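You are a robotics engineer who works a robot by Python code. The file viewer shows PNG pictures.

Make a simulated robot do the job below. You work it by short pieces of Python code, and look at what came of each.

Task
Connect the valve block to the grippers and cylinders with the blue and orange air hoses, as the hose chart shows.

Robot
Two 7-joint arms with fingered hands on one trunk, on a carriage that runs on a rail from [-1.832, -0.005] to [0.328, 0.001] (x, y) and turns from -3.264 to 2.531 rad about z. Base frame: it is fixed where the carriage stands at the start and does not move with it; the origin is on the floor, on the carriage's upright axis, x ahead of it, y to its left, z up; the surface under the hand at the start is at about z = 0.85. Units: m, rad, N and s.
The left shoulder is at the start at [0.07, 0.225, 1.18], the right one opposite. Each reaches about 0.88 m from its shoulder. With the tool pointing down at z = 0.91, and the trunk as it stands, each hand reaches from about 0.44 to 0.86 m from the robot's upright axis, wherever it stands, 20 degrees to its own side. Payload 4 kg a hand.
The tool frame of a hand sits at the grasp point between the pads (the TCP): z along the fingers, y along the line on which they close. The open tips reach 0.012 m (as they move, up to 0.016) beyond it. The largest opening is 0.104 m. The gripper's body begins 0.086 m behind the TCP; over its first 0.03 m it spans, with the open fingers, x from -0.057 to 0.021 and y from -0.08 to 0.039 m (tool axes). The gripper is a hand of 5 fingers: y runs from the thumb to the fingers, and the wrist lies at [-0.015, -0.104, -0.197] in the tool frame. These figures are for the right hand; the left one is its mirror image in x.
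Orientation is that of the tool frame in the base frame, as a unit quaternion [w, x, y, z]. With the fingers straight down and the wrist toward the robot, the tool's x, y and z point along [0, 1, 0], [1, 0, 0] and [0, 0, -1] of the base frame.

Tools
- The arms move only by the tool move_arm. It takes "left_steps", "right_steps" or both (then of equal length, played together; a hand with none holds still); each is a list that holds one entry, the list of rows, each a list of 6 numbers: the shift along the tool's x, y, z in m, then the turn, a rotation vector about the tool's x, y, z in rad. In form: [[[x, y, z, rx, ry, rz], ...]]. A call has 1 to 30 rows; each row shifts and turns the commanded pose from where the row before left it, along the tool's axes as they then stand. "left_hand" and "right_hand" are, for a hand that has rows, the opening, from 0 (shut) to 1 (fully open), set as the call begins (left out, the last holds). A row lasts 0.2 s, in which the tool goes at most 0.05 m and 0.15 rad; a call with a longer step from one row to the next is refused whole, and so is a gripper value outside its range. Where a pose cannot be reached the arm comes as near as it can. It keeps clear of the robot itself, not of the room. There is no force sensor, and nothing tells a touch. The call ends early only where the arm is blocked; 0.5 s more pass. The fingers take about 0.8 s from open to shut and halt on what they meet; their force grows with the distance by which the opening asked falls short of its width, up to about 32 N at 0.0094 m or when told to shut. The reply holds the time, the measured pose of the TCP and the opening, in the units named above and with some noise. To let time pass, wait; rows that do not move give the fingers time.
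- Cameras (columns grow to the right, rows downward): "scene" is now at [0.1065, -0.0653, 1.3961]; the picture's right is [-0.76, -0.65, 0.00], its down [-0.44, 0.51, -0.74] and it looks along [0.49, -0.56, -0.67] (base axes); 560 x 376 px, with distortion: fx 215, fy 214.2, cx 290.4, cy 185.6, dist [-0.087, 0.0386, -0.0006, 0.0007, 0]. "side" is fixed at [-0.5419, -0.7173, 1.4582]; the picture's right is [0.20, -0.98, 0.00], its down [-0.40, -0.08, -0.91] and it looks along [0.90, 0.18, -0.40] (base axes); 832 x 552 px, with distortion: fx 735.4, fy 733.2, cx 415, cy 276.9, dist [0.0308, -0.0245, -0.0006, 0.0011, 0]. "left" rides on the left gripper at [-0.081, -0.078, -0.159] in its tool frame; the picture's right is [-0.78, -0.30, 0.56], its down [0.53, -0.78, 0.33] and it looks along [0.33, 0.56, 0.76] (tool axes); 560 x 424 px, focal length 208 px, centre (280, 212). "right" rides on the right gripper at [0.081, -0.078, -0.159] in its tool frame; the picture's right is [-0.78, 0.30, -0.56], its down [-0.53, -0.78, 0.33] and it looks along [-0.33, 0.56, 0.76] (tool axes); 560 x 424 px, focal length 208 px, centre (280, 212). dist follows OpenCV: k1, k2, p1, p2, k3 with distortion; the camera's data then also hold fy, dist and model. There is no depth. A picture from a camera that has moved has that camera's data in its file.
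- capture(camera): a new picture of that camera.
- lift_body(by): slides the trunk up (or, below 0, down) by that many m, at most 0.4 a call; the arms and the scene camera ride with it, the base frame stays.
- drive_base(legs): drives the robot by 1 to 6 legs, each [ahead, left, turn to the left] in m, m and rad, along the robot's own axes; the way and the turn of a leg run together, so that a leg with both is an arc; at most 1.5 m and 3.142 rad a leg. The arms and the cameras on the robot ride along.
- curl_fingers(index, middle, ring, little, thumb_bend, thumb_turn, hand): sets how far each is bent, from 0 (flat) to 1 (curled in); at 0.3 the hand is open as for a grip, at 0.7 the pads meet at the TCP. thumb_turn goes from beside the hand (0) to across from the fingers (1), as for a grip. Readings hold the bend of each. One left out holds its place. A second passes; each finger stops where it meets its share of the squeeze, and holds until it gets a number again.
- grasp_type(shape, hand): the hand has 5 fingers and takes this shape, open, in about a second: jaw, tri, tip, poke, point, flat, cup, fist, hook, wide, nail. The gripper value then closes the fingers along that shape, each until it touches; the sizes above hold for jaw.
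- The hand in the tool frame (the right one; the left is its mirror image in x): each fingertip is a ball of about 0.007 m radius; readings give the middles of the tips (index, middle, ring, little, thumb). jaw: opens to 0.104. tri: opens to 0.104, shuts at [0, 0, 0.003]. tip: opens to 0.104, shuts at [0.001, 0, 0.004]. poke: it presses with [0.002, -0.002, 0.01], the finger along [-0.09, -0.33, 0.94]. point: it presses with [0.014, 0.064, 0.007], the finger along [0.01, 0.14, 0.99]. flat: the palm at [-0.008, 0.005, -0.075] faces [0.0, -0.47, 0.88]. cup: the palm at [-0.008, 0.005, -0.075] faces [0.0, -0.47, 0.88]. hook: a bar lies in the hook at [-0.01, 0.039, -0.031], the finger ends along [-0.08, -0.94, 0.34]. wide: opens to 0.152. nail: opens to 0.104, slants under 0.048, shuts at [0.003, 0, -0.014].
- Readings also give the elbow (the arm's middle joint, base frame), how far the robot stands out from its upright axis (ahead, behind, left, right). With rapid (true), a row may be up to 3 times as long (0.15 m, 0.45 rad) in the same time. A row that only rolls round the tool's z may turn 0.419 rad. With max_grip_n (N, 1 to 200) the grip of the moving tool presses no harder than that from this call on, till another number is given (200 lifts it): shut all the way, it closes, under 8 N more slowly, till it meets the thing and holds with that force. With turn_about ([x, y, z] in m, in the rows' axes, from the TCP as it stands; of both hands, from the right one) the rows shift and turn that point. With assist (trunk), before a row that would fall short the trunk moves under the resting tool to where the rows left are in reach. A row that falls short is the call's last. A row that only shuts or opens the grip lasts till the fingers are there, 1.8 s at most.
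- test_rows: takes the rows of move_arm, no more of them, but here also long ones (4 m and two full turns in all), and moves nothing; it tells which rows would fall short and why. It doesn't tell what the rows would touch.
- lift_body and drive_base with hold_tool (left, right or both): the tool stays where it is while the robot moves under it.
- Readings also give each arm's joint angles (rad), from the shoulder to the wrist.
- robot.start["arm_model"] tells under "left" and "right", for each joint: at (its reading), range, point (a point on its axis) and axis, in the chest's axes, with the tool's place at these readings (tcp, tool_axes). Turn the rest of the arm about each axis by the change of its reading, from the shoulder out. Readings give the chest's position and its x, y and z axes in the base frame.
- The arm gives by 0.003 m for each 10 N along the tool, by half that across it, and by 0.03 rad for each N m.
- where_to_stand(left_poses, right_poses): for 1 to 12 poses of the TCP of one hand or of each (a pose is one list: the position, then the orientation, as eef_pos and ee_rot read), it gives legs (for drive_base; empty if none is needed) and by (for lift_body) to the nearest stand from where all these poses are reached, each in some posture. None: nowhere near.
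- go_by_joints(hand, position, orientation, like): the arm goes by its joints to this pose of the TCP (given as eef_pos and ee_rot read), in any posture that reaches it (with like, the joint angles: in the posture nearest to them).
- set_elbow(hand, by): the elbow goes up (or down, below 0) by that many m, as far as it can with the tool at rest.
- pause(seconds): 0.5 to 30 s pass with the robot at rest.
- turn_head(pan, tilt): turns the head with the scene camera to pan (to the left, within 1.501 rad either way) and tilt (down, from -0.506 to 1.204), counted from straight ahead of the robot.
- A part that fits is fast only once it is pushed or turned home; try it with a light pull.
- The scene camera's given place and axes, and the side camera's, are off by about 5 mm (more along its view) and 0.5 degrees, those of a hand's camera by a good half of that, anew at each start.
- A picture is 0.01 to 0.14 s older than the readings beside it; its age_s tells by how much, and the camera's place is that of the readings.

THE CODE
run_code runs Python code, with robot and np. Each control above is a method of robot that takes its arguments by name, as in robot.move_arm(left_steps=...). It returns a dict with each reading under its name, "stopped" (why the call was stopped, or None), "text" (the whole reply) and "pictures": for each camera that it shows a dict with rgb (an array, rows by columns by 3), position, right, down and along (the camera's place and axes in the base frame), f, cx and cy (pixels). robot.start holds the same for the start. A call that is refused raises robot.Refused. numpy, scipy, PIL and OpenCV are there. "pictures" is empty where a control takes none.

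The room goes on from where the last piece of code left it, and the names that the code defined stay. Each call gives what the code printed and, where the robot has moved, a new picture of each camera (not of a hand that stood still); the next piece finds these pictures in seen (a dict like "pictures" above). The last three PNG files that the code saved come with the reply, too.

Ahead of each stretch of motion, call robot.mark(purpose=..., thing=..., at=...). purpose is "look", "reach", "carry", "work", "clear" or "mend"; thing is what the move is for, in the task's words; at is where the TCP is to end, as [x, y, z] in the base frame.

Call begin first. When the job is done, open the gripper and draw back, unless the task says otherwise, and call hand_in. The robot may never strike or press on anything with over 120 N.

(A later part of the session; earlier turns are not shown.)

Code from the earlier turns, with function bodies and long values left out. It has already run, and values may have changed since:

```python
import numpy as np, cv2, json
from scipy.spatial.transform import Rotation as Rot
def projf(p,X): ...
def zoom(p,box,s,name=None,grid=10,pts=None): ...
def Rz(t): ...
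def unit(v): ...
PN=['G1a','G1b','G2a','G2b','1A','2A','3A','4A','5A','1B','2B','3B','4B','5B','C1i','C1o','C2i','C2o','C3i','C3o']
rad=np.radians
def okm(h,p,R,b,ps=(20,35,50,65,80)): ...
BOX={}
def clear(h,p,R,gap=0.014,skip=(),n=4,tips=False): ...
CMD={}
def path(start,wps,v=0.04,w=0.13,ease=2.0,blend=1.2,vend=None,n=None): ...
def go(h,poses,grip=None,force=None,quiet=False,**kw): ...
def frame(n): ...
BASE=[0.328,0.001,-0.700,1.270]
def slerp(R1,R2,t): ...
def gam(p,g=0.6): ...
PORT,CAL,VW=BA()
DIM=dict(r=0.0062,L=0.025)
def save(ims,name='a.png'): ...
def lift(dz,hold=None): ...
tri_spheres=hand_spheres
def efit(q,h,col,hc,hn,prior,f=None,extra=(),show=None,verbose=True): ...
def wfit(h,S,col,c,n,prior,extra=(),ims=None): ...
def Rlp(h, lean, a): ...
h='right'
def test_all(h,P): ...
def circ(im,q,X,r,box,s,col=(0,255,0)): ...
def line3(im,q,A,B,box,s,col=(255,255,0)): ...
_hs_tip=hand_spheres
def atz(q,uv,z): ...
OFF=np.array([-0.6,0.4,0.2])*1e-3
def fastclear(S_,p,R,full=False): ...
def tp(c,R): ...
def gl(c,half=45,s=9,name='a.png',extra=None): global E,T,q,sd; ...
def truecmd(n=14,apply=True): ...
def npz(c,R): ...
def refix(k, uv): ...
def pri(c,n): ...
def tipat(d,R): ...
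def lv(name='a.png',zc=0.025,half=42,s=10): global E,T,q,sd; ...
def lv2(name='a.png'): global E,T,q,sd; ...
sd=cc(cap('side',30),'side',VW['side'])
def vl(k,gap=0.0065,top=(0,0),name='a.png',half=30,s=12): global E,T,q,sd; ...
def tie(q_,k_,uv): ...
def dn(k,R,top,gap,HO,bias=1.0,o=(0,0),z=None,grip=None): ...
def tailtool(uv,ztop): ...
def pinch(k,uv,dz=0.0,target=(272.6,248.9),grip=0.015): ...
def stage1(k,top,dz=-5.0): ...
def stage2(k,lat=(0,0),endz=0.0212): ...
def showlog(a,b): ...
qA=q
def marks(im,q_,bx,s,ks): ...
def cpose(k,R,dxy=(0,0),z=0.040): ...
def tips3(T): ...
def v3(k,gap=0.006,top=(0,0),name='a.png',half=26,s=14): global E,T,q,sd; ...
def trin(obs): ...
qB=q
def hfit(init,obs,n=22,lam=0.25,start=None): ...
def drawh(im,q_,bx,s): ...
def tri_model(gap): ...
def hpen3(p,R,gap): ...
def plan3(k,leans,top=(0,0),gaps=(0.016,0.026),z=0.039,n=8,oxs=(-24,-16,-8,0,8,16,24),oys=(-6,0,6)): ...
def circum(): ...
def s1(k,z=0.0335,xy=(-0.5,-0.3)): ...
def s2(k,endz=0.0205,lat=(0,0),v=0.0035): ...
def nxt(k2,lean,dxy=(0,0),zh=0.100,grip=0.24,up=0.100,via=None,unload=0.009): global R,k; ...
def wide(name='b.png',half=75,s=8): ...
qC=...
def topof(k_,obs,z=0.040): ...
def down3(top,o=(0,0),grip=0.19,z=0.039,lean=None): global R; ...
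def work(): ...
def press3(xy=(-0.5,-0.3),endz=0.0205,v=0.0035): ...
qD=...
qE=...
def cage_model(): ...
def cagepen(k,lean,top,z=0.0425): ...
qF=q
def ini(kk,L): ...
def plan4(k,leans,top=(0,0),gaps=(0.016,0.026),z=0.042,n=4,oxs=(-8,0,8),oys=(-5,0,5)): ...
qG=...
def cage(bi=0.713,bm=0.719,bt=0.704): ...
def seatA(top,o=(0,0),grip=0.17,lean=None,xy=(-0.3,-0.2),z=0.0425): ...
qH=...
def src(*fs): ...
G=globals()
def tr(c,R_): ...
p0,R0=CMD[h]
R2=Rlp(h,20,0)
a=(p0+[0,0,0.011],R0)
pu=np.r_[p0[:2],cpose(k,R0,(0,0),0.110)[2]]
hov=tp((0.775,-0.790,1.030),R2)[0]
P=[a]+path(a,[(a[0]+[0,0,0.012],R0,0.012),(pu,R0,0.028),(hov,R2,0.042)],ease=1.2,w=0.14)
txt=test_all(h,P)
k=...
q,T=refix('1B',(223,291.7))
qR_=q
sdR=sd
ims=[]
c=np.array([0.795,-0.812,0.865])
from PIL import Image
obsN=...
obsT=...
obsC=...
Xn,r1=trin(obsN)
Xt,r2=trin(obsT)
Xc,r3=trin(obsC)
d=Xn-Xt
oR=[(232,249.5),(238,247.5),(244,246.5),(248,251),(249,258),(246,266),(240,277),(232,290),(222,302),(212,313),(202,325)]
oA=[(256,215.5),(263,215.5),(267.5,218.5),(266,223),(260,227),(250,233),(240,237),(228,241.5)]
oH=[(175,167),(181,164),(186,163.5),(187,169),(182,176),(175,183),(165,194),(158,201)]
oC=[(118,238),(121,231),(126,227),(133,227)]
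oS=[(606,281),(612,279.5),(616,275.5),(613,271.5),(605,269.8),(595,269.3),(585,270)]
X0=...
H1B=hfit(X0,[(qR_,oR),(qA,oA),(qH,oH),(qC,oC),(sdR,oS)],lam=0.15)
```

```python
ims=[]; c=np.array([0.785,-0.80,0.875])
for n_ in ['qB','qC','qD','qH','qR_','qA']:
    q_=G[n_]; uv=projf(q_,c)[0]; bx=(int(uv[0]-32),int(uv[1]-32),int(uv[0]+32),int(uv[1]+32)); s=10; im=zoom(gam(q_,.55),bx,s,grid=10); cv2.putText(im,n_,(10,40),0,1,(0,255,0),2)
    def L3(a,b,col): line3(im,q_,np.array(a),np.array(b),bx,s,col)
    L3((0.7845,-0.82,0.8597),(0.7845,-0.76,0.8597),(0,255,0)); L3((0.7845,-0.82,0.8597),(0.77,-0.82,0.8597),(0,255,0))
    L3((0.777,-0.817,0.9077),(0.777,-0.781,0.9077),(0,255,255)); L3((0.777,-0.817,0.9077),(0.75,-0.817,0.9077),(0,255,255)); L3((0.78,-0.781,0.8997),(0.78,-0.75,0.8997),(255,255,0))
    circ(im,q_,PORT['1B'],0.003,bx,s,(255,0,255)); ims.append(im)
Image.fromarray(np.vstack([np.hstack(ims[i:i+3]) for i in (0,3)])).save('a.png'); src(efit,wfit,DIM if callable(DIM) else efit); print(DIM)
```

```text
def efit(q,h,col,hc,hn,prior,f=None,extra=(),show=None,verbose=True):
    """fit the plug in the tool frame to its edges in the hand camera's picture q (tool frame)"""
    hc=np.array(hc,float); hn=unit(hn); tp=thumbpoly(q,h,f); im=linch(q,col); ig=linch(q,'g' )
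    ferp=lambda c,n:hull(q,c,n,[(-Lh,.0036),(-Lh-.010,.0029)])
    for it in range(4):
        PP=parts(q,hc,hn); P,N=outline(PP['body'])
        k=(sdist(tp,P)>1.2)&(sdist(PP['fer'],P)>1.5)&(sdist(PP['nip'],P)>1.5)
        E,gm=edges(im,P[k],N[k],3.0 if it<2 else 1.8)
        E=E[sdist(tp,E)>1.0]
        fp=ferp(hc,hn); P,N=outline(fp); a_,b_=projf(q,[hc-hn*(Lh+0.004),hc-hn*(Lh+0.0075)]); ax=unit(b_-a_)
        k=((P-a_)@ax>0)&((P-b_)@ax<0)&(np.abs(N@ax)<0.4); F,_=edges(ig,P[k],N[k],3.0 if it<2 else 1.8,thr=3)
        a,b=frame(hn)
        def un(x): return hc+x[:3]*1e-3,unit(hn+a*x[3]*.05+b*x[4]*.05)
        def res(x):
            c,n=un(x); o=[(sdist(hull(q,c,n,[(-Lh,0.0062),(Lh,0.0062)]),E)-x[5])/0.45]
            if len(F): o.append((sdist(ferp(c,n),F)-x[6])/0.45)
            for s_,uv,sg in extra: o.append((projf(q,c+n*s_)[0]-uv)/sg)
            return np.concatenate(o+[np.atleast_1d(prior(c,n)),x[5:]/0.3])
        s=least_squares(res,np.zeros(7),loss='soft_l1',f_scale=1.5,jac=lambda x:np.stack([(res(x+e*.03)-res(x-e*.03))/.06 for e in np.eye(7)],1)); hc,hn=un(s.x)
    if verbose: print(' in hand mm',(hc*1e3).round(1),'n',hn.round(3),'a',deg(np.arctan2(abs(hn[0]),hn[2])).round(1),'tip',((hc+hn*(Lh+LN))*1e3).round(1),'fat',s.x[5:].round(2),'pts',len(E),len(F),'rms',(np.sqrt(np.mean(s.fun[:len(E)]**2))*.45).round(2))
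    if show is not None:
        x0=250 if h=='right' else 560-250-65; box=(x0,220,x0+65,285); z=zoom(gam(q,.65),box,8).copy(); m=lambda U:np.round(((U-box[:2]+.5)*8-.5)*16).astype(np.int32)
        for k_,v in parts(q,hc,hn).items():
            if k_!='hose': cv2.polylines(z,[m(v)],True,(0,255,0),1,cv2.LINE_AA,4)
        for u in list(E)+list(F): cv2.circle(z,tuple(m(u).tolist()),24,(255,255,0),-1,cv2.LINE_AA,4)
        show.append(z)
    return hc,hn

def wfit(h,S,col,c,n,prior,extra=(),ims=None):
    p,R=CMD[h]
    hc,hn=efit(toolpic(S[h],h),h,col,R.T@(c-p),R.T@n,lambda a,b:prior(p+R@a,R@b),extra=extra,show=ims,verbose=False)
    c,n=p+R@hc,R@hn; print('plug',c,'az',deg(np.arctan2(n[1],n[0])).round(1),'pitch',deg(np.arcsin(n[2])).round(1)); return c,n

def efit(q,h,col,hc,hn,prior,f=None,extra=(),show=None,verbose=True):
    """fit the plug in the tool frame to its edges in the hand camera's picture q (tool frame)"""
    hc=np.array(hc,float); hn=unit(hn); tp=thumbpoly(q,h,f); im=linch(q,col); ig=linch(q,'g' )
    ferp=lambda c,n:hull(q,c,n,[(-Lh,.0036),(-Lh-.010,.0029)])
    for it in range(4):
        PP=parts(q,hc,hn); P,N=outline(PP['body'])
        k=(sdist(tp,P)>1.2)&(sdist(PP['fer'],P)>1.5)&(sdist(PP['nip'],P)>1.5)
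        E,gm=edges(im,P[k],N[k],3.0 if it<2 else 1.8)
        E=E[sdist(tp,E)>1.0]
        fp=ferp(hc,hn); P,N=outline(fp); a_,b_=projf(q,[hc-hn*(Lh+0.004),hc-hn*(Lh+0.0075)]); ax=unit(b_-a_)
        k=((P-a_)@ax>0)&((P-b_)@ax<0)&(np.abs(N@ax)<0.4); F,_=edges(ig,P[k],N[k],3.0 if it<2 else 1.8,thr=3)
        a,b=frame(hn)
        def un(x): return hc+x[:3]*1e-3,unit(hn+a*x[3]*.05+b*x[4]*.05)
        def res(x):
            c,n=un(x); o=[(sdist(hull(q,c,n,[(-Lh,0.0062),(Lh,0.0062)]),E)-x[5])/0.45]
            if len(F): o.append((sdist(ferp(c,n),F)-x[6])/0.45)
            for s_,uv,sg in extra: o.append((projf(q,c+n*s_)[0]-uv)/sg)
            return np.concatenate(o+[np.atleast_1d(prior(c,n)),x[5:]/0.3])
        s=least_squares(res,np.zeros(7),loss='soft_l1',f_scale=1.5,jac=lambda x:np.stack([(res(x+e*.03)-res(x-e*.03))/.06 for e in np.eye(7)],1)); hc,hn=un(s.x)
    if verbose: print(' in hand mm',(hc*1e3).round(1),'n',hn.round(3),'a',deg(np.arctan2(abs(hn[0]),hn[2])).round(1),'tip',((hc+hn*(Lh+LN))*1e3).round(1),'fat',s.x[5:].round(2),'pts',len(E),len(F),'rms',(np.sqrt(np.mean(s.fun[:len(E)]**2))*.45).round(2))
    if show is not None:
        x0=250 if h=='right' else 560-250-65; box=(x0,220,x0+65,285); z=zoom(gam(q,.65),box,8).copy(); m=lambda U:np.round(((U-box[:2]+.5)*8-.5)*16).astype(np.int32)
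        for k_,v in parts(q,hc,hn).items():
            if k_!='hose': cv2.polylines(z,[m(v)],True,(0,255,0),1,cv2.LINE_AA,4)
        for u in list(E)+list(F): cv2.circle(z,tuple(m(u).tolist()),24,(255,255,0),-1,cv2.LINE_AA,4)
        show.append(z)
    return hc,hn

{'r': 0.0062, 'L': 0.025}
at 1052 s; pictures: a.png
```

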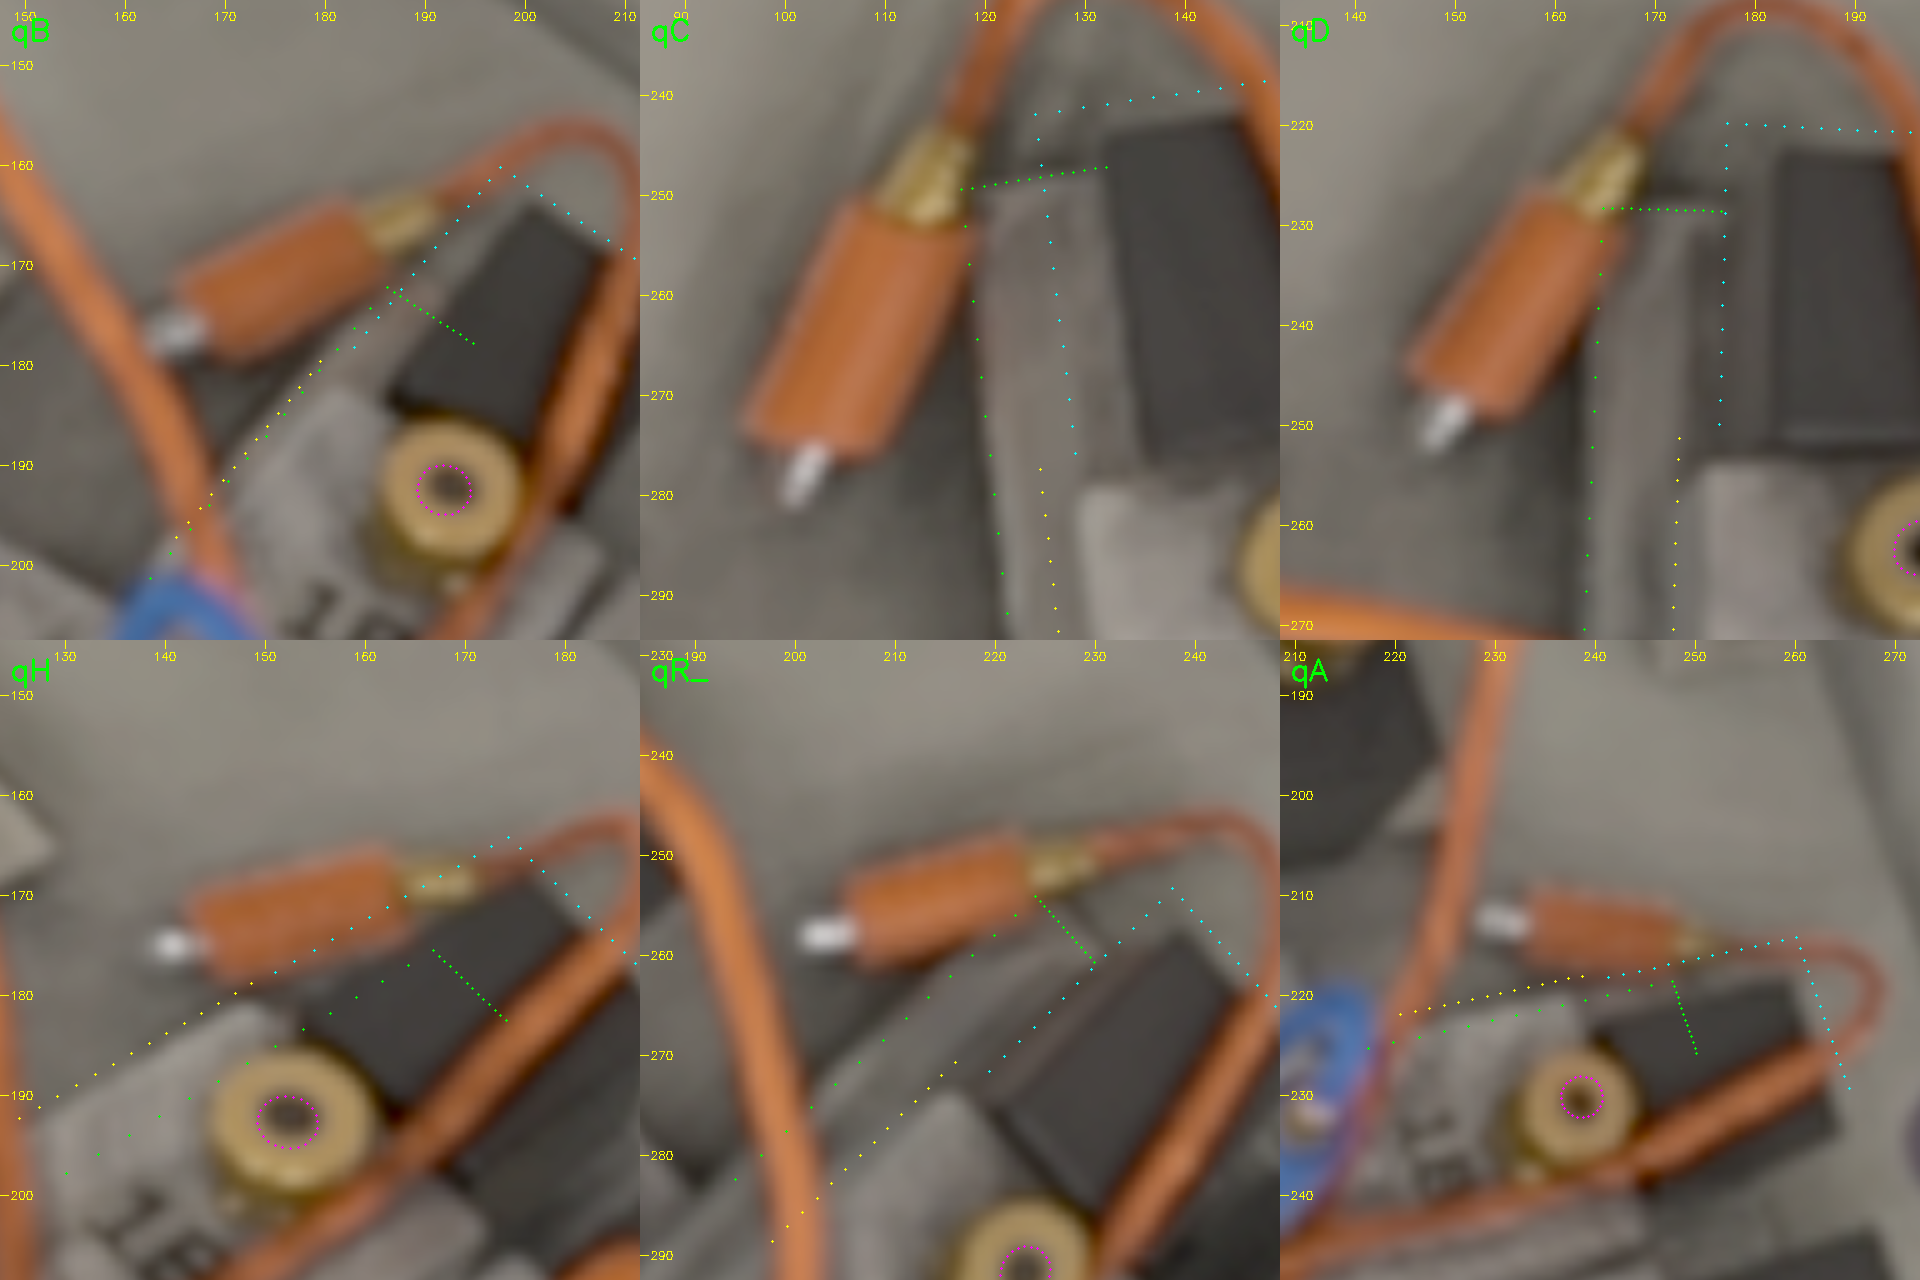

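```python
for nm,ob_ in [('sol rear',[(qB,(200.5,163.8)),(qC,(131.5,244.5)),(qD,(182,222.3)),(qH,(176.5,168.3)),(qR_,(238.3,257.8)),(qA,(259.5,218.5))]),
 ('sol front',[(qB,(186,183.5)),(qC,(136.5,277)),(qD,(182,250)),(qH,(154,182)),(qR_,(221.3,273.5))]),
 ('valve',[(qB,(181,181.5)),(qC,(129,279)),(qD,(174.5,253.5)),(qH,(148.5,180.7)),(qR_,(215.5,273.3)),(qA,(237.5,220))]),
 ('plate',[(qC,(120,250)),(qD,(166.5,227.5)),(qR_,(226.5,256))])]: print(nm,*trin(ob_))
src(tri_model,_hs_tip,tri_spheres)
print([ (n_,atz(qR_,uv,0.852).round(3)) for n_,uv in [('foot',(208,215)),('foot',(193,196)),('foot',(224,203)),('tab',(180,274)),('tab',(165,287)),('tab',(190,284))]])
for gp in (0.0115,0.024):
    S_,names=tri_model(gp)
    for n_ in ('index','mid','thumb'): print(gp,n_,(S_[np.array(names)==n_][::2]*1e3).round(0).astype(int).tolist())
```

```text
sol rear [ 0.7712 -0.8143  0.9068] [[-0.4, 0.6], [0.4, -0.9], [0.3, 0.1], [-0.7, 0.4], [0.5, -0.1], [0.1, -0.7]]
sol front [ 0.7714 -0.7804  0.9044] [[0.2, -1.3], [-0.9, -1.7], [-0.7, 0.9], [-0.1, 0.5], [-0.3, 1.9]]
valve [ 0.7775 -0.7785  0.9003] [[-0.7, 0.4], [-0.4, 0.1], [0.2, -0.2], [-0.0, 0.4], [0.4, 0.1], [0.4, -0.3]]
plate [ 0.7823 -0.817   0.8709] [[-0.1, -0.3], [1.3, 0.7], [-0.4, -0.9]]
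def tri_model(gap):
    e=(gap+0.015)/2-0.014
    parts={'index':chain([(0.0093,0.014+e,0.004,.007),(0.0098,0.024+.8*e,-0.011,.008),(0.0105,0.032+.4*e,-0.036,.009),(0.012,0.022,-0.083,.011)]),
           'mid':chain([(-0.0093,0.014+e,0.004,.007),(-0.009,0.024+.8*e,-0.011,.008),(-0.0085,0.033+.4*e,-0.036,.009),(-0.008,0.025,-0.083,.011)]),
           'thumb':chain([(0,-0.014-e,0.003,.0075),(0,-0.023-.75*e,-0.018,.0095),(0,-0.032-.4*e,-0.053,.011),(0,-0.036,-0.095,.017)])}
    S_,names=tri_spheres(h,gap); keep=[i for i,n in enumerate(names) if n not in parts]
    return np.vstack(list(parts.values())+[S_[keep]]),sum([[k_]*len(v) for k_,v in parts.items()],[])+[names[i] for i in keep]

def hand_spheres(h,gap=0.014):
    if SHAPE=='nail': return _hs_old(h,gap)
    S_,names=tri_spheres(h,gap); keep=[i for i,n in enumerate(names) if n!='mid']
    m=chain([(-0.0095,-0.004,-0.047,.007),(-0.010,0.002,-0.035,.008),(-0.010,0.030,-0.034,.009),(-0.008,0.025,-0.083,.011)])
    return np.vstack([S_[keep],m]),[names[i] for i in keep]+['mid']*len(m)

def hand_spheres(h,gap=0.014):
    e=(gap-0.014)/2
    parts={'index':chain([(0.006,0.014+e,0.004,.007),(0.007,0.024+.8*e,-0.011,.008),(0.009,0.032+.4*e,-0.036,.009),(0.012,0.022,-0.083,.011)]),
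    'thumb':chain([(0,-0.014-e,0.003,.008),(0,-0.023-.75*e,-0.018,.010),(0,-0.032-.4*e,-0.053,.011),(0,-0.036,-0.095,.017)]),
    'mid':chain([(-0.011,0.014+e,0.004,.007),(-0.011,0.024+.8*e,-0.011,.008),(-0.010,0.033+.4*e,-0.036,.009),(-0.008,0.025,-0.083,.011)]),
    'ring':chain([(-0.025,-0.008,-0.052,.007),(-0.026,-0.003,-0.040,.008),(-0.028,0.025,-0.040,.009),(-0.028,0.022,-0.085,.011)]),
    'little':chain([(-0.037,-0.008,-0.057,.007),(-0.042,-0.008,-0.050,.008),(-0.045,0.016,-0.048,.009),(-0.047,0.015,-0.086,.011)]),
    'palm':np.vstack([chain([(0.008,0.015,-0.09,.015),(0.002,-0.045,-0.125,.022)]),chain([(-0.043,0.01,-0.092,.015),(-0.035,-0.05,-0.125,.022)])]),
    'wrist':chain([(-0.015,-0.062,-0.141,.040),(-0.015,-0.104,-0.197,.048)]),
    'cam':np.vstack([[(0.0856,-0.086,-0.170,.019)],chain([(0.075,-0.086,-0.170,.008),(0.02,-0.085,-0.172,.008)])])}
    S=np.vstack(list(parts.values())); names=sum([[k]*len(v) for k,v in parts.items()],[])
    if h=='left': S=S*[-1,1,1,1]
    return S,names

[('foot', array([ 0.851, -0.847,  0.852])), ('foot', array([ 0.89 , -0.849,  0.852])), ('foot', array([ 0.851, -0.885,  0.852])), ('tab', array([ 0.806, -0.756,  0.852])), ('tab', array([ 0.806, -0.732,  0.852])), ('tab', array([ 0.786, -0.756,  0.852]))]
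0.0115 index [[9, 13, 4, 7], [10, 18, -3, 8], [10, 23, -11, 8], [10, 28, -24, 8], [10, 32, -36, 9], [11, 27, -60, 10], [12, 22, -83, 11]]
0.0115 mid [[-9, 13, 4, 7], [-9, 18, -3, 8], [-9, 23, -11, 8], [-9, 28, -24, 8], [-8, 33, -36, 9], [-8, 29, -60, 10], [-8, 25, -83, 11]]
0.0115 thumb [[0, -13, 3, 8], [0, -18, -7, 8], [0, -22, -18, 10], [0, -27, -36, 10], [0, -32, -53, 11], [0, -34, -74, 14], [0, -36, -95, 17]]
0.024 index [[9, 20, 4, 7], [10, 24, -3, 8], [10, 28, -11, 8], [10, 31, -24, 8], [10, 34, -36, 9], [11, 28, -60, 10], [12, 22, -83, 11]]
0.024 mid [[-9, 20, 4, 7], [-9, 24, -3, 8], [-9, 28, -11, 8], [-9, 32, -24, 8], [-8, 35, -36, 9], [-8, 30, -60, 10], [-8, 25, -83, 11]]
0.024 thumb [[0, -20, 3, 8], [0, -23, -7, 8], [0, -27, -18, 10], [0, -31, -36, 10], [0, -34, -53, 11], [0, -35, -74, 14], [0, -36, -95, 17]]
at 1052 s; pictures: none, as the robot has not moved
```

```python
BN=['G2','V','Vs','Vb','chart','leg','table','Vs2']
BX=np.array([[0.822,0.908,-0.77,-0.719,0.8487,0.8977],[0.56,0.7778,-0.779,-0.695,0.8487,0.9003],[0.744,0.7715,-0.8145,-0.779,0.8487,0.9072],[0.553,0.7845,-0.82,-0.694,0.8487,0.862],[0.41,0.91,-0.87,-0.85,0.97,1.3],[0.858,0.884,-0.876,-0.856,0.8487,0.98],[0.165,1.19,-0.89,-0.347,0.7977,0.8485],[0.56,0.728,-0.8145,-0.779,0.8487,0.9072]])
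PLG=[('G2b',0.036),('G2a',0.036),('1A',0.036),('2B',0.036),('2A',0.036),('1B',0.0)]
NM=BN+[p_[0] for p_ in PLG]
cP=Xc.copy(); nP=unit(Xn-Xt)
def Rpl(n,beta,rho,yaw=0):
    "tool frame for a plug with axis n held at in-hand angle beta, rolled rho about the plug"
    n=Rz(rad(yaw))@n; az=np.degrees(np.arctan2(n[1],n[0])); e=np.degrees(np.arcsin(-n[2])); R_=Rlp(h,az,e-beta)
    return Rot.from_rotvec(n*rad(rho)).as_matrix()@R_
PT3=np.array([-0.001,0,0.002])
So,names=tri_model(0.022)
def evalR(R_,c,S_=So):
    out,idx=fastclear(S_,c-R_@PT3,R_,True); o=np.argsort(out)[:3]; return [(round(float(out[i])*1e3,1),NM[i],names[idx[i]]) for i in o]
for yaw in (0,-12,-24):
  for beta in (0,7,14,21,28):
    best=max([(evalR(Rpl(nP,beta,rho,yaw),cP+Rpl(nP,beta,rho,yaw)[:,1]*dy)[0][0],rho,dy) for rho in range(-45,46,3) for dy in (0.0,0.004)])
    R_=Rpl(nP,beta,best[1],yaw); print(yaw,beta,best,evalR(R_,cP+R_[:,1]*best[2]),(-R_[:,2]).round(2))
```

```text
0 0 (1.6, 15, 0.004) [(1.6, 'V', 'thumb'), (1.7, 'chart', 'palm'), (2.7, 'Vs', 'thumb')] [0.36 0.14 0.92]
0 7 (-2.8, 6, 0.004) [(-2.8, 'Vs', 'thumb'), (-2.0, 'chart', 'palm'), (0.2, 'V', 'thumb')] [0.17 0.11 0.98]
0 14 (-8.0, 12, 0.0) [(-8.0, 'chart', 'palm'), (-4.3, 'Vs', 'thumb'), (2.6, 'V', 'thumb')] [ 0.2  -0.04  0.98]
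0 21 (-10.2, -3, 0.0) [(-10.2, 'Vs', 'thumb'), (-8.8, 'chart', 'palm'), (-1.4, 'Vb', 'thumb')] [-0.07 -0.04  1.  ]
0 28 (-10.2, -12, 0.0) [(-10.2, 'Vs', 'thumb'), (-9.4, 'chart', 'palm'), (-4.0, 'Vb', 'thumb')] [-0.25 -0.09  0.96]
-12 0 (-0.2, 9, 0.004) [(-0.2, 'V', 'thumb'), (1.2, 'chart', 'little'), (1.4, 'Vb', 'thumb')] [0.31 0.13 0.94]
-12 7 (-2.8, 3, 0.004) [(-2.8, 'V', 'thumb'), (-1.0, 'chart', 'little'), (-0.9, 'Vs', 'thumb')] [0.15 0.11 0.98]
-12 14 (-5.9, 0, 0.004) [(-5.9, 'chart', 'palm'), (-5.5, 'Vs', 'thumb'), (-1.5, 'V', 'thumb')] [0.04 0.05 1.  ]
-12 21 (-8.3, 0, 0.004) [(-8.3, 'Vs', 'thumb'), (-7.0, 'chart', 'palm'), (-0.4, 'Vb', 'thumb')] [-0.04 -0.05  1.  ]
-12 28 (-10.0, 3, 0.0) [(-10.0, 'chart', 'palm'), (-9.9, 'Vs', 'thumb'), (0.6, 'Vb', 'thumb')] [-0.08 -0.17  0.98]
-24 0 (0.9, 6, 0.004) [(0.9, 'Vb', 'thumb'), (1.6, 'V', 'thumb'), (2.0, 'chart', 'little')] [0.29 0.11 0.95]
-24 7 (-1.5, 3, 0.004) [(-1.5, 'V', 'thumb'), (-0.4, 'chart', 'little'), (0.3, 'Vb', 'thumb')] [0.17 0.07 0.98]
-24 14 (-3.7, 0, 0.004) [(-3.7, 'V', 'thumb'), (-2.9, 'chart', 'palm'), (-1.2, 'Vs', 'thumb')] [0.04 0.04 1.  ]
-24 21 (-4.7, 6, 0.0) [(-4.7, 'chart', 'palm'), (-3.7, 'V', 'thumb'), (-3.4, 'Vs', 'thumb')] [ 0.01 -0.12  0.99]
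-24 28 (-7.4, 6, 0.0) [(-7.4, 'chart', 'palm'), (-6.6, 'Vs', 'thumb'), (-1.7, 'V', 'thumb')] [-0.08 -0.19  0.98]
at 1052 s; pictures: none, as the robot has not moved
```

```python
Sc_,names=tri_model(0.0115)
for beta in (7,14,21,28,35):
    for L_ in (30,40,50,60,66,72,78,84,90,100):
        R_=Rlp(h,L_,90-beta); c_=PORT['1B']+[0,0,0.0125+0.004]; 
        out,idx=fastclear(Sc_,c_-R_@PT3,R_,True); out[NM.index('1B')]=1; o=np.argsort(out)[:3]
        print(beta,L_,[(round(float(out[i])*1e3,1),NM[i],names[idx[i]]) for i in o],[okm(h,c_-R_@PT3,R_,[BASE[0],BASE[1],BASE[2],z_]) for z_ in (1.18,1.25,1.31)])
```

```text
7 30 [(-8.9, 'G2b', 'mid'), (1.4, '1A', 'thumb'), (3.2, 'table', 'cam')] [5, 5, 0]
7 40 [(-5.2, '1A', 'thumb'), (2.0, 'G2b', 'mid'), (3.2, 'table', 'cam')] [5, 5, 5]
7 50 [(-10.2, '1A', 'thumb'), (3.2, 'table', 'cam'), (11.9, 'Vs', 'index')] [5, 5, 5]
7 60 [(-10.6, '1A', 'thumb'), (3.2, 'table', 'cam'), (12.5, 'Vs', 'index')] [5, 5, 5]
7 66 [(-8.2, '1A', 'thumb'), (3.2, 'table', 'cam'), (13.0, 'Vs', 'index')] [6, 5, 5]
7 72 [(-3.5, '1A', 'thumb'), (3.2, 'table', 'cam'), (13.1, '2A', 'thumb')] [7, 5, 5]
7 78 [(1.6, '1A', 'thumb'), (3.2, 'table', 'cam'), (7.5, '2A', 'thumb')] [7, 5, 5]
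7 84 [(2.2, '2A', 'thumb'), (2.7, '1A', 'ring'), (3.2, 'table', 'cam')] [7, 5, 6]
7 90 [(-4.2, '2A', 'thumb'), (2.8, '1A', 'ring'), (3.2, 'table', 'cam')] [7, 5, 6]
7 100 [(-11.0, '2A', 'thumb'), (3.1, '1A', 'ring'), (3.2, 'table', 'cam')] [6, 7, 9]
14 30 [(-7.4, 'G2b', 'index'), (1.3, '1A', 'thumb'), (11.4, 'Vs', 'index')] [5, 5, 5]
14 40 [(-5.5, '1A', 'thumb'), (4.1, 'G2b', 'mid'), (11.7, 'Vs', 'index')] [5, 5, 5]
14 50 [(-10.2, '1A', 'thumb'), (12.2, 'Vs', 'index'), (13.3, 'G2b', 'mid')] [5, 5, 5]
14 60 [(-10.6, '1A', 'thumb'), (13.0, 'Vs', 'index'), (17.9, 'V', 'index')] [5, 5, 5]
14 66 [(-8.3, '1A', 'thumb'), (13.5, 'Vs', 'index'), (17.4, '2A', 'thumb')] [6, 5, 5]
14 72 [(-3.4, '1A', 'thumb'), (12.7, '2A', 'thumb'), (14.2, 'Vs', 'index')] [8, 5, 5]
14 78 [(1.7, '1A', 'thumb'), (7.2, '2A', 'thumb'), (14.9, 'Vs', 'index')] [7, 5, 5]
14 84 [(1.8, '2A', 'thumb'), (6.8, '1A', 'thumb'), (14.0, '2B', 'thumb')] [7, 6, 5]
14 90 [(-4.7, '2A', 'thumb'), (8.3, '1A', 'ring'), (12.0, '2B', 'thumb')] [7, 6, 5]
14 100 [(-11.3, '2A', 'thumb'), (4.5, '1A', 'index'), (7.7, '2B', 'thumb')] [6, 6, 7]
21 30 [(-6.7, 'G2b', 'index'), (1.1, '1A', 'thumb'), (11.6, 'Vs', 'index')] [5, 5, 5]
21 40 [(-6.0, '1A', 'thumb'), (4.5, 'G2b', 'index'), (12.1, 'Vs', 'index')] [5, 5, 5]
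21 50 [(-10.6, '1A', 'thumb'), (12.7, 'Vs', 'index'), (14.4, 'G2b', 'index')] [5, 5, 5]
21 60 [(-10.6, '1A', 'thumb'), (13.6, 'Vs', 'index'), (18.1, 'V', 'index')] [6, 5, 5]
21 66 [(-8.2, '1A', 'thumb'), (14.2, 'Vs', 'index'), (17.1, '2A', 'thumb')] [8, 6, 5]
21 72 [(-3.1, '1A', 'thumb'), (12.1, '2A', 'thumb'), (15.0, 'Vs', 'index')] [8, 5, 5]
21 78 [(2.0, '1A', 'thumb'), (6.9, '2A', 'thumb'), (15.7, '2B', 'thumb')] [8, 6, 5]
21 84 [(1.0, '2A', 'thumb'), (7.1, '1A', 'thumb'), (13.9, '2B', 'thumb')] [7, 7, 5]
21 90 [(-5.2, '2A', 'thumb'), (11.8, '2B', 'thumb'), (12.2, '1A', 'thumb')] [7, 7, 5]
21 100 [(-11.0, '2A', 'thumb'), (4.5, '1A', 'index'), (7.4, '2B', 'thumb')] [7, 6, 6]
28 30 [(-2.6, 'G2b', 'index'), (0.7, '1A', 'thumb'), (12.1, 'Vs', 'index')] [5, 5, 5]
28 40 [(-6.5, '1A', 'thumb'), (5.6, 'G2b', 'index'), (12.6, 'Vs', 'index')] [5, 5, 5]
28 50 [(-10.2, '1A', 'thumb'), (13.3, 'Vs', 'index'), (14.6, 'G2b', 'index')] [5, 5, 5]
28 60 [(-9.4, '1A', 'thumb'), (14.4, 'Vs', 'index'), (18.4, 'V', 'index')] [8, 5, 5]
28 66 [(-7.4, '1A', 'thumb'), (15.1, 'Vs', 'index'), (16.6, '2A', 'thumb')] [8, 6, 5]
28 72 [(-2.4, '1A', 'thumb'), (11.4, '2A', 'thumb'), (15.9, 'Vs', 'index')] [8, 7, 5]
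28 78 [(2.7, '1A', 'thumb'), (6.6, '2A', 'thumb'), (15.5, '2B', 'thumb')] [8, 7, 5]
28 84 [(1.3, '2A', 'thumb'), (7.7, '1A', 'thumb'), (13.8, '2B', 'thumb')] [8, 7, 6]
28 90 [(-3.3, '2A', 'thumb'), (11.5, '2B', 'thumb'), (12.1, '1A', 'index')] [8, 7, 6]
28 100 [(-5.6, '2A', 'thumb'), (4.4, '1A', 'index'), (6.9, '2B', 'thumb')] [6, 7, 6]
35 30 [(-0.3, '1A', 'thumb'), (5.8, 'G2b', 'index'), (12.7, 'Vs', 'index')] [5, 5, 5]
35 40 [(-6.6, '1A', 'thumb'), (9.2, 'G2b', 'index'), (13.3, 'Vs', 'index')] [5, 5, 5]
35 50 [(-9.0, '1A', 'thumb'), (14.2, 'Vs', 'index'), (16.1, 'G2b', 'index')] [7, 5, 5]
35 60 [(-5.7, '1A', 'thumb'), (15.3, 'Vs', 'index'), (18.6, '2B', 'thumb')] [8, 6, 5]
35 66 [(-3.2, '1A', 'thumb'), (16.1, 'Vs', 'index'), (16.1, '2A', 'thumb')] [8, 8, 6]
35 72 [(0.5, '1A', 'thumb'), (11.6, '2A', 'thumb'), (16.7, '2B', 'thumb')] [8, 8, 5]
35 78 [(4.9, '1A', 'thumb'), (7.5, '2A', 'thumb'), (15.2, '2B', 'thumb')] [8, 8, 6]
35 84 [(4.2, '2A', 'thumb'), (9.6, '1A', 'thumb'), (13.3, '2B', 'thumb')] [8, 7, 7]
35 90 [(1.6, '2A', 'thumb'), (11.0, '2B', 'thumb'), (11.9, '1A', 'index')] [7, 7, 7]
35 100 [(0.8, '2A', 'thumb'), (4.4, '1A', 'index'), (6.4, '2B', 'thumb')] [7, 7, 7]
at 1052 s; pictures: none, as the robot has not moved
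```

```python
ims=[]; c=np.array([0.84,-0.85,0.99])
for n_ in ['qB','qC','qD','qH','qR_','qA','qE','qF','qG']:
    q_=G[n_]; uv=projf(q_,c)[0]; bx=(int(uv[0]-80),int(uv[1]-80),int(uv[0]+80),int(uv[1]+80)); s=4
    if min(bx)<0: print(n_,bx); bx=(max(0,bx[0]),max(0,bx[1]),max(0,bx[0])+160,max(0,bx[1])+160)
    im=zoom(gam(q_,.8),bx,s,grid=20); cv2.putText(im,n_,(10,40),0,1,(0,255,0),2)
    def L3(a,b,col): line3(im,q_,np.array(a),np.array(b),bx,s,col)
    L3((0.91,-0.85,0.97),(0.76,-0.85,0.97),(0,255,0)); L3((0.91,-0.85,0.97),(0.91,-0.85,1.07),(0,255,0)); ims.append(im)
Image.fromarray(np.vstack([np.hstack(ims[i:i+3]) for i in (0,3,6)])).save('a.png')
```

```text
qB (99, -17, 259, 142)
qC (-90, 97, 69, 257)
qH (87, -11, 247, 148)
at 1052 s; pictures: a.png
```

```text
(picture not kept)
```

```python
print('5B bar',*trin([(qB,(193,64.5)),(qC,(13,167)),(qD,(125,135.5)),(qH,(180.5,71.5)),(qR_,(259.7,185.5)),(qA,(297,159.5)),(qE,(322,158.7)),(qF,(343.7,119.3)),(qG,(254.7,84.7))]))
print('4B bar',*trin([(qB,(205.7,17.5)),(qD,(125,87.5)),(qH,(191,27)),(qR_,(282.5,165)),(qA,(320,141)),(qE,(348.5,139)),(qF,(380,88.5)),(qG,(273,54))]))
print('edge',*trin([(qB,(150.5,60)),(qD,(57,145)),(qH,(151.5,67.5)),(qR_,(225,169.5)),(qA,(274.5,150.5)),(qE,(300,147)),(qF,(312.5,109.5)),(qG,(231,80))]))
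```

```text
5B bar [ 0.8301 -0.8576  0.9925] [[-0.8, 0.7], [0.2, -1.7], [-0.7, -0.0], [-0.5, 1.0], [-0.1, 0.1], [0.2, -0.3], [-0.1, -0.0], [1.5, -0.3], [-0.3, 0.1]]
4B bar [ 0.8301 -0.8586  1.0413] [[-0.4, 0.7], [-1.6, -1.4], [-0.4, 1.6], [0.2, 0.1], [-0.0, -0.7], [-0.2, 0.4], [1.7, -0.0], [-0.1, -0.2]]
edge [ 0.8756 -0.8628  0.9535] [[0.6, 2.7], [0.2, -1.3], [-2.0, 0.1], [1.4, 0.4], [1.6, -2.7], [-0.6, 0.5], [-0.1, 0.8], [-0.5, -0.1]]
at 1052 s; pictures: none, as the robot has not moved
```

```python
BX[4]=[0.41,0.91,-0.87,-0.8575,0.958,1.3]; BOX['chart']=[0.41,0.91,-0.87,-0.856,0.958,1.3]
for yaw in (0,-8,-16):
  for beta in (0,4,8,12,16):
    best=max([(evalR(Rpl(nP,beta,rho,yaw),cP+Rpl(nP,beta,rho,yaw)[:,1]*dy)[0][0],rho,dy) for rho in range(-45,46,2) for dy in (0.004,)])
    R_=Rpl(nP,beta,best[1],yaw); p_=cP-R_@PT3; print(yaw,beta,best,evalR(R_,cP+R_[:,1]*best[2]),(-R_[:,2]).round(2),[okm(h,p_,R_,[BASE[0],BASE[1],BASE[2],z_]) for z_ in (1.15,1.18,1.21,1.25,1.28)])
ims=[]
for q_ in (qR_,qH,qB):
    uv=projf(q_,np.array([0.775,-0.725,0.93]))[0]; bx=(int(uv[0]-80),int(uv[1]-90),int(uv[0]+80),int(uv[1]+110)); ims.append(zoom(gam(q_,.7),bx,4,grid=20))
save(ims,'a.png')
```

```text
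0 0 (2.7, 17, 0.004) [(2.7, 'V', 'thumb'), (3.3, 'table', 'index'), (3.3, 'Vb', 'thumb')] [0.39 0.13 0.91] [5, 5, 5, 5, 0]
0 4 (1.3, 13, 0.004) [(1.3, 'Vs', 'thumb'), (1.5, 'V', 'thumb'), (1.8, 'chart', 'little')] [0.3  0.1  0.95] [5, 5, 5, 5, 5]
0 8 (-1.1, 9, 0.004) [(-1.1, 'Vs', 'thumb'), (-0.8, 'chart', 'little'), (1.3, 'V', 'thumb')] [0.21 0.07 0.98] [7, 5, 5, 5, 5]
0 12 (-4.8, 5, 0.004) [(-4.8, 'Vs', 'thumb'), (-3.5, 'chart', 'little'), (0.6, 'Vb', 'thumb')] [0.12 0.04 0.99] [7, 7, 5, 5, 5]
0 16 (-7.7, 3, 0.004) [(-7.7, 'chart', 'little'), (-7.3, 'Vs', 'thumb'), (0.2, 'Vb', 'thumb')] [ 0.06 -0.    1.  ] [8, 7, 6, 5, 0]
-8 0 (2.3, 15, 0.004) [(2.3, 'chart', 'little'), (2.6, 'V', 'thumb'), (2.9, 'Vb', 'thumb')] [0.38 0.09 0.92] [5, 5, 5, 5, 0]
-8 4 (0.6, 11, 0.004) [(0.6, 'V', 'thumb'), (1.0, 'chart', 'little'), (1.9, 'Vb', 'thumb')] [0.28 0.08 0.96] [5, 5, 5, 5, 5]
-8 8 (-0.6, 7, 0.004) [(-0.6, 'V', 'thumb'), (-0.5, 'chart', 'little'), (0.0, 'Vs', 'thumb')] [0.19 0.06 0.98] [7, 6, 5, 5, 5]
-8 12 (-3.9, 5, 0.004) [(-3.9, 'chart', 'little'), (-2.7, 'Vs', 'thumb'), (-0.0, 'V', 'thumb')] [0.12 0.03 0.99] [7, 7, 5, 5, 5]
-8 16 (-6.8, 1, 0.004) [(-6.8, 'Vs', 'thumb'), (-5.7, 'chart', 'little'), (-0.3, 'Vb', 'thumb')] [0.03 0.01 1.  ] [8, 8, 7, 5, 5]
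-16 0 (1.9, 11, 0.004) [(1.9, 'Vb', 'thumb'), (2.0, 'V', 'thumb'), (4.0, 'chart', 'little')] [0.34 0.09 0.94] [5, 5, 5, 5, 5]
-16 4 (0.4, 9, 0.004) [(0.4, 'V', 'thumb'), (1.5, 'Vb', 'thumb'), (1.5, 'chart', 'little')] [0.27 0.06 0.96] [5, 5, 5, 5, 5]
-16 8 (-0.9, 7, 0.004) [(-0.9, 'chart', 'little'), (-0.7, 'V', 'thumb'), (1.0, 'Vb', 'thumb')] [0.2  0.04 0.98] [7, 5, 5, 5, 5]
-16 12 (-2.1, 3, 0.004) [(-2.1, 'V', 'thumb'), (-1.5, 'Vs', 'thumb'), (-1.5, 'chart', 'little')] [0.1  0.03 0.99] [8, 7, 6, 5, 5]
-16 16 (-4.5, 1, 0.004) [(-4.5, 'Vs', 'thumb'), (-4.2, 'chart', 'little'), (-1.7, 'V', 'thumb')] [0.03 0.01 1.  ] [8, 8, 7, 5, 5]
at 1052 s; pictures: a.png
```

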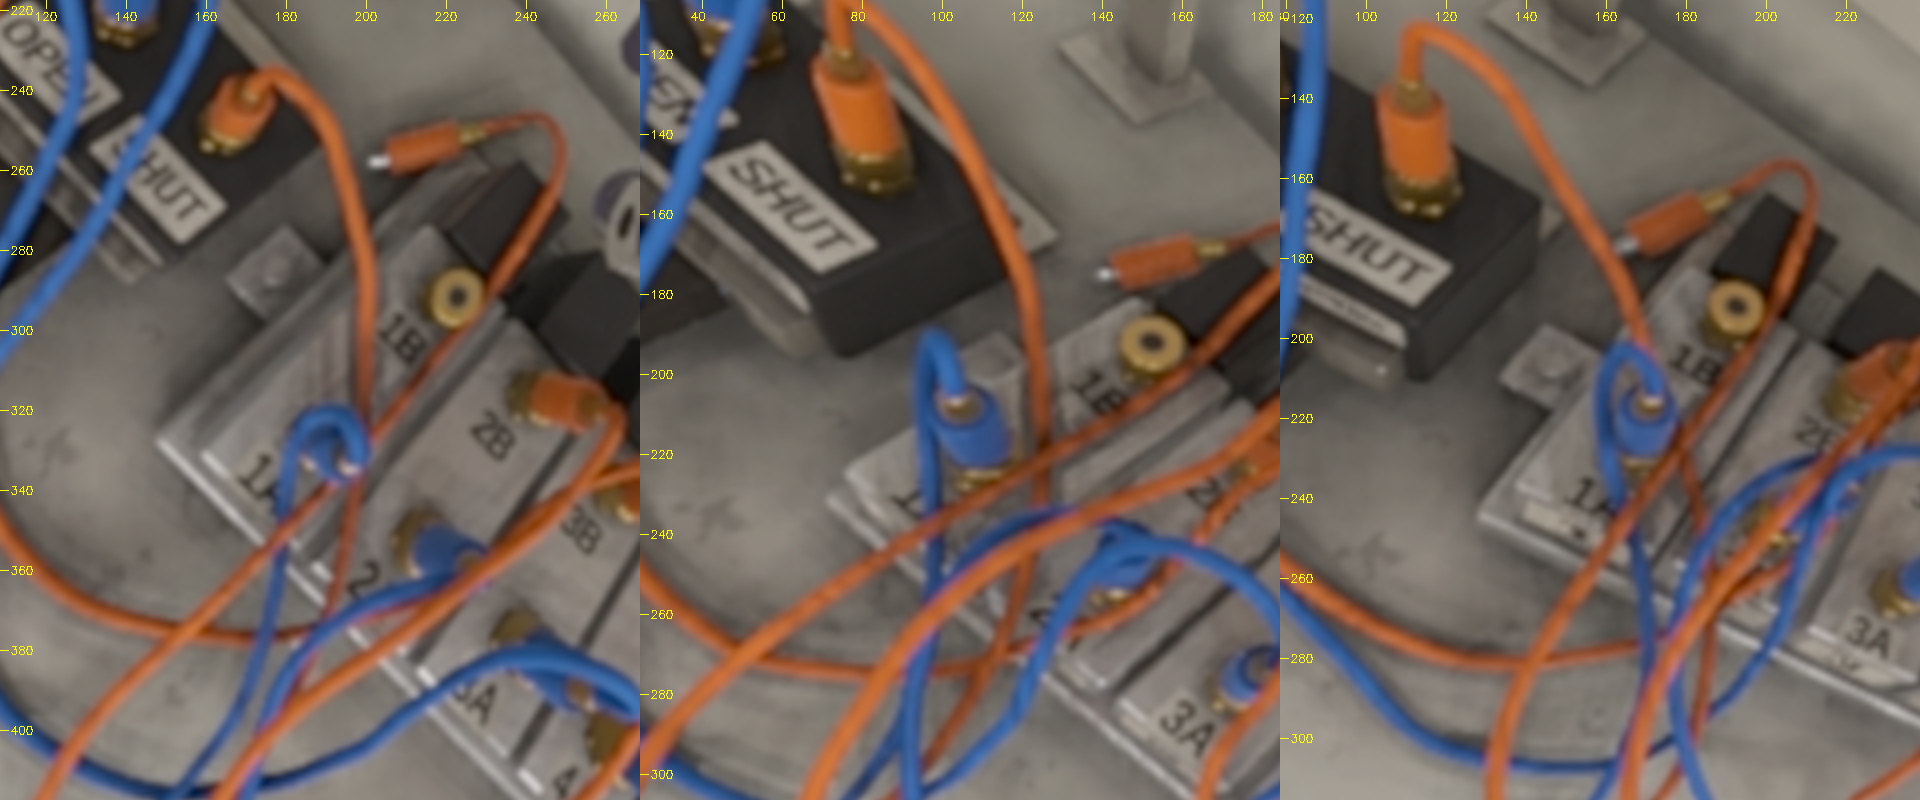

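```python
oR=[(172,241),(176,236),(184,241),(191,252),(196,268),(200,285),(200,305),(199,322),(196,350),(192,368)]
oH=[(75,118),(75,108),(84,110),(98,124),(110,146),(120,175),(124,200),(125,225),(121,255)]
oB=[(111,134),(112,123),(122,124),(135,135),(148,155),(160,175),(170,200),(180,230),(185,250)]
X0=np.array([PORT['G2b']+[0,0,0.036],PORT['G2b']+[-0.003,0,0.055],(0.82,-0.75,0.972),(0.795,-0.745,0.95),(0.77,-0.738,0.92),(0.745,-0.722,0.905),(0.73,-0.695,0.9)])
HG=hfit(X0,[(qR_,oR),(qH,oH),(qB,oB)],lam=0.2); print(HG[::4].round(3))
Rk=Rpl(nP,4,13,-3); print('wrist dir',(-Rk[:,2]).round(2),'y',Rk[:,1].round(2))
So,names=tri_model(0.022); seg=cP+np.linspace(-0.0125,0.0125,9)[:,None]*nP; seg2=np.vstack([cP+np.linspace(0.0125,0.0225,4)[:,None]*nP,H1B[:25]])
def allc(c,R_,S_=So):
    p_=c-R_@PT3; out,idx=fastclear(S_,p_,R_,True); X=S_[:,:3]@R_.T+p_
    r=[(out[i],NM[i],names[idx[i]]) for i in range(len(out))]
    for nm,pts,rr in (('plug',seg,0.00575),('ends',seg2,0.0025),('G2hose',HG,0.002)):
        d=np.linalg.norm(X[:,None]-pts[None],axis=2).min(1)-S_[:,3]-rr; r.append((d.min(),nm,names[d.argmin()]))
    return [(round(float(a)*1e3,1),b,c_) for a,b,c_ in sorted(r)[:4]]
c0=cP+Rk[:,1]*0.0035; u=unit(np.r_[Rk[:2,0],0])
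for s_,dz,dy in [(0,0,0),(0.002,0.006,0),(0.005,0.012,0),(0.008,0.02,0.001),(0.012,0.03,0.003),(0.014,0.045,0.004),(0.015,0.06,0.004),(0.016,0.08,0.004),(0.018,0.11,0.0),(0.02,0.15,0.0)]:
    c=c0+u*s_+[0,0,dz]+Rk[:,1]*dy; print(s_,dz,c.round(4),allc(c,Rk))
```

```text
rms px 0.65
[[ 0.842 -0.753  0.953]
 [ 0.843 -0.755  0.965]
 [ 0.836 -0.755  0.975]
 [ 0.826 -0.759  0.969]
 [ 0.819 -0.758  0.958]
 [ 0.81  -0.758  0.95 ]
 [ 0.801 -0.754  0.942]
 [ 0.791 -0.753  0.934]
 [ 0.782 -0.747  0.926]
 [ 0.772 -0.742  0.92 ]
 [ 0.764 -0.734  0.914]
 [ 0.754 -0.726  0.91 ]
 [ 0.744 -0.719  0.908]
 [ 0.735 -0.71   0.906]
 [ 0.726 -0.701  0.905]]
wrist dir [0.3  0.09 0.95] y [ 0.82 -0.53 -0.21]
0 0 [ 0.7976 -0.8063  0.8692] [(1.0, 'chart', 'little'), (1.1, 'V', 'thumb'), (1.6, 'Vs', 'thumb'), (1.8, 'plug', 'thumb')]
0.002 0.006 [ 0.7986 -0.8046  0.8752] [(1.2, 'V', 'thumb'), (2.6, 'Vs', 'thumb'), (2.7, 'chart', 'little'), (3.9, 'plug', 'thumb')]
0.005 0.012 [ 0.8001 -0.802   0.8812] [(1.6, 'V', 'thumb'), (4.1, 'Vs', 'thumb'), (5.3, 'chart', 'little'), (6.2, 'G2hose', 'palm')]
0.008 0.02 [ 0.8024 -0.8     0.889 ] [(3.8, 'V', 'thumb'), (7.0, 'Vs', 'thumb'), (7.3, 'chart', 'little'), (9.2, 'G2hose', 'palm')]
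0.012 0.03 [ 0.8061 -0.7976  0.8986] [(8.1, 'V', 'thumb'), (9.4, 'G2hose', 'thumb'), (9.7, 'chart', 'little'), (11.6, 'Vs', 'thumb')]
0.014 0.045 [ 0.8079 -0.7964  0.9134] [(10.8, 'chart', 'little'), (11.3, 'G2hose', 'thumb'), (15.5, 'V', 'thumb'), (15.8, 'Vs', 'thumb')]
0.015 0.06 [ 0.8084 -0.7955  0.9284] [(11.7, 'chart', 'little'), (14.8, 'G2hose', 'thumb'), (25.0, 'Vs', 'thumb'), (27.6, 'V', 'thumb')]
0.016 0.08 [ 0.8089 -0.7947  0.9484] [(12.6, 'chart', 'little'), (19.6, 'G2hose', 'thumb'), (30.6, 'G2b', 'index'), (32.7, 'leg', 'mid')]
0.018 0.11 [ 0.8066 -0.7908  0.9792] [(16.4, 'chart', 'little'), (23.8, 'G2hose', 'index'), (32.6, 'G2b', 'index'), (44.2, 'leg', 'mid')]
0.02 0.15 [ 0.8076 -0.7891  1.0192] [(18.2, 'chart', 'little'), (41.0, 'G2hose', 'index'), (59.7, 'G2b', 'index'), (64.1, 'leg', 'mid')]
at 1052 s; pictures: none, as the robot has not moved
```

```python
So,names=tri_model(0.0203); c0=cP+Rk[:,1]*0.0026
def pz(c,R_): return (np.array(c)-R_@PT3-OFF,R_)
c1=c0+u*0.018+[0,0,0.130]+Rk[:,1]*0.003
Rm=slerp(CMD[h][1],Rk,0.5) if 'slerp' in G else Rk
P=path(CMD[h],[pz((0.79,-0.780,1.02),Rm)+(0.03,),pz(c1,Rk)+(0.03,)],ease=1.2,w=0.14)
print(len(P),test_all(h,P)[:60]); 
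for p_,R_ in P: print(allc(p_+OFF+R_@PT3,R_)[:2])
for dz in (0.02,0.04,0.06): print(allc(c1-[0,0,dz],Rk)[:3])
```

```text
7 every row is in reach
right fingertips at the last pose, as 
[(23.5, 'chart', 'mid'), (71.1, 'G2hose', 'index')]
[(25.1, 'chart', 'little'), (61.4, 'G2hose', 'index')]
[(26.3, 'chart', 'little'), (51.7, 'G2hose', 'index')]
[(24.6, 'chart', 'little'), (43.1, 'G2hose', 'index')]
[(20.0, 'chart', 'little'), (36.6, 'G2hose', 'index')]
[(16.5, 'chart', 'little'), (32.1, 'G2hose', 'index')]
[(15.3, 'chart', 'little'), (30.9, 'G2hose', 'index')]
[(15.3, 'chart', 'little'), (25.0, 'G2hose', 'index'), (32.7, 'G2b', 'index')]
[(15.3, 'chart', 'little'), (20.9, 'G2hose', 'thumb'), (28.2, 'G2b', 'index')]
[(14.8, 'G2hose', 'thumb'), (15.3, 'chart', 'little'), (28.0, 'G2b', 'index')]
at 1052 s; pictures: scene, side
```

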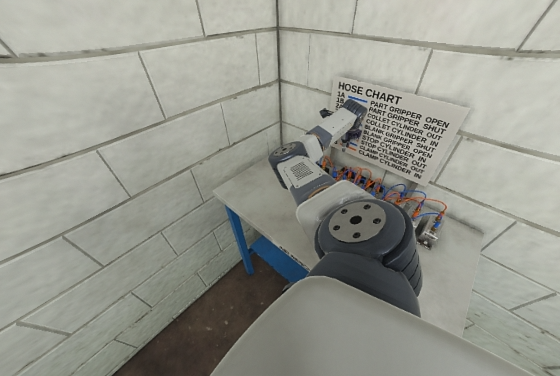

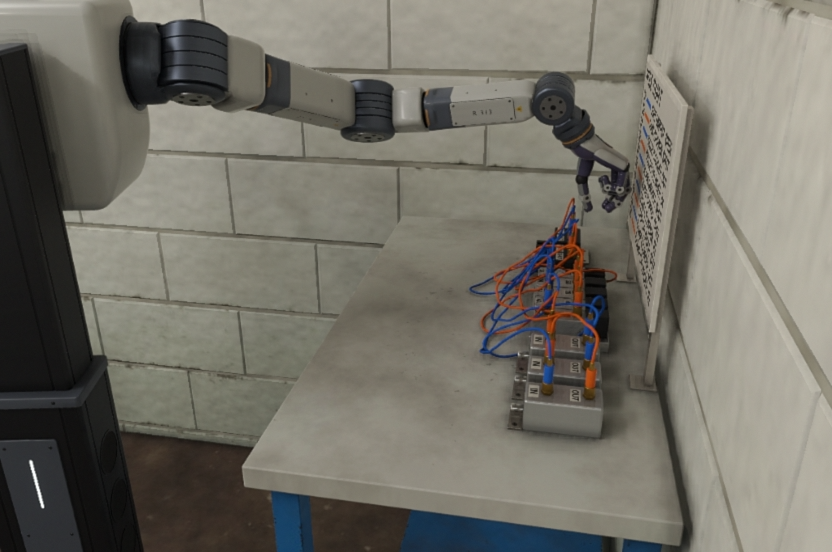

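```python
robot.mark(purpose='mend',thing='orange hose plug of valve block port 1B: grip it where it hangs',at=[float(x) for x in pz(c0,Rk)[0]])
go(h,P,quiet=True); lift(-0.062); R=Rk
def exP(im,q_,bx,s):
    for s_,r_ in ((0.0125,0.00575),(-0.0125,0.00575),(0.0225,0.002),(-0.0225,0.003)):
        a_,b_=frame(nP); t_=np.linspace(0,6.28,16); X=cP+nP*s_+r_*(np.cos(t_)[:,None]*a_+np.sin(t_)[:,None]*b_)
        for a,b in projf(q_,X): cv2.circle(im,(int(round((a-bx[0]+.5)*s)),int(round((b-bx[1]+.5)*s))),1,(0,255,0),-1)
gl(cP,half=45,s=10,extra=exP); qS=q; truecmd(apply=False)
```

```text
chest [0.3277, 0.0011, 1.2504] [0.328, 0.001, np.float64(0.23542385401623006), 1.2489999999999997]
 tips [[0.8262, -0.7925, 0.9285], [0.7942, -0.7824, 0.9391]] give [ 1.5  0.2 -0.3]
70 resid 0.00037 true-CMD [ 0.03  0.46 -0.83] [ 0.03  0.03 -0.03]
at 1056 s; pictures: scene, right, left, side, a.png
```

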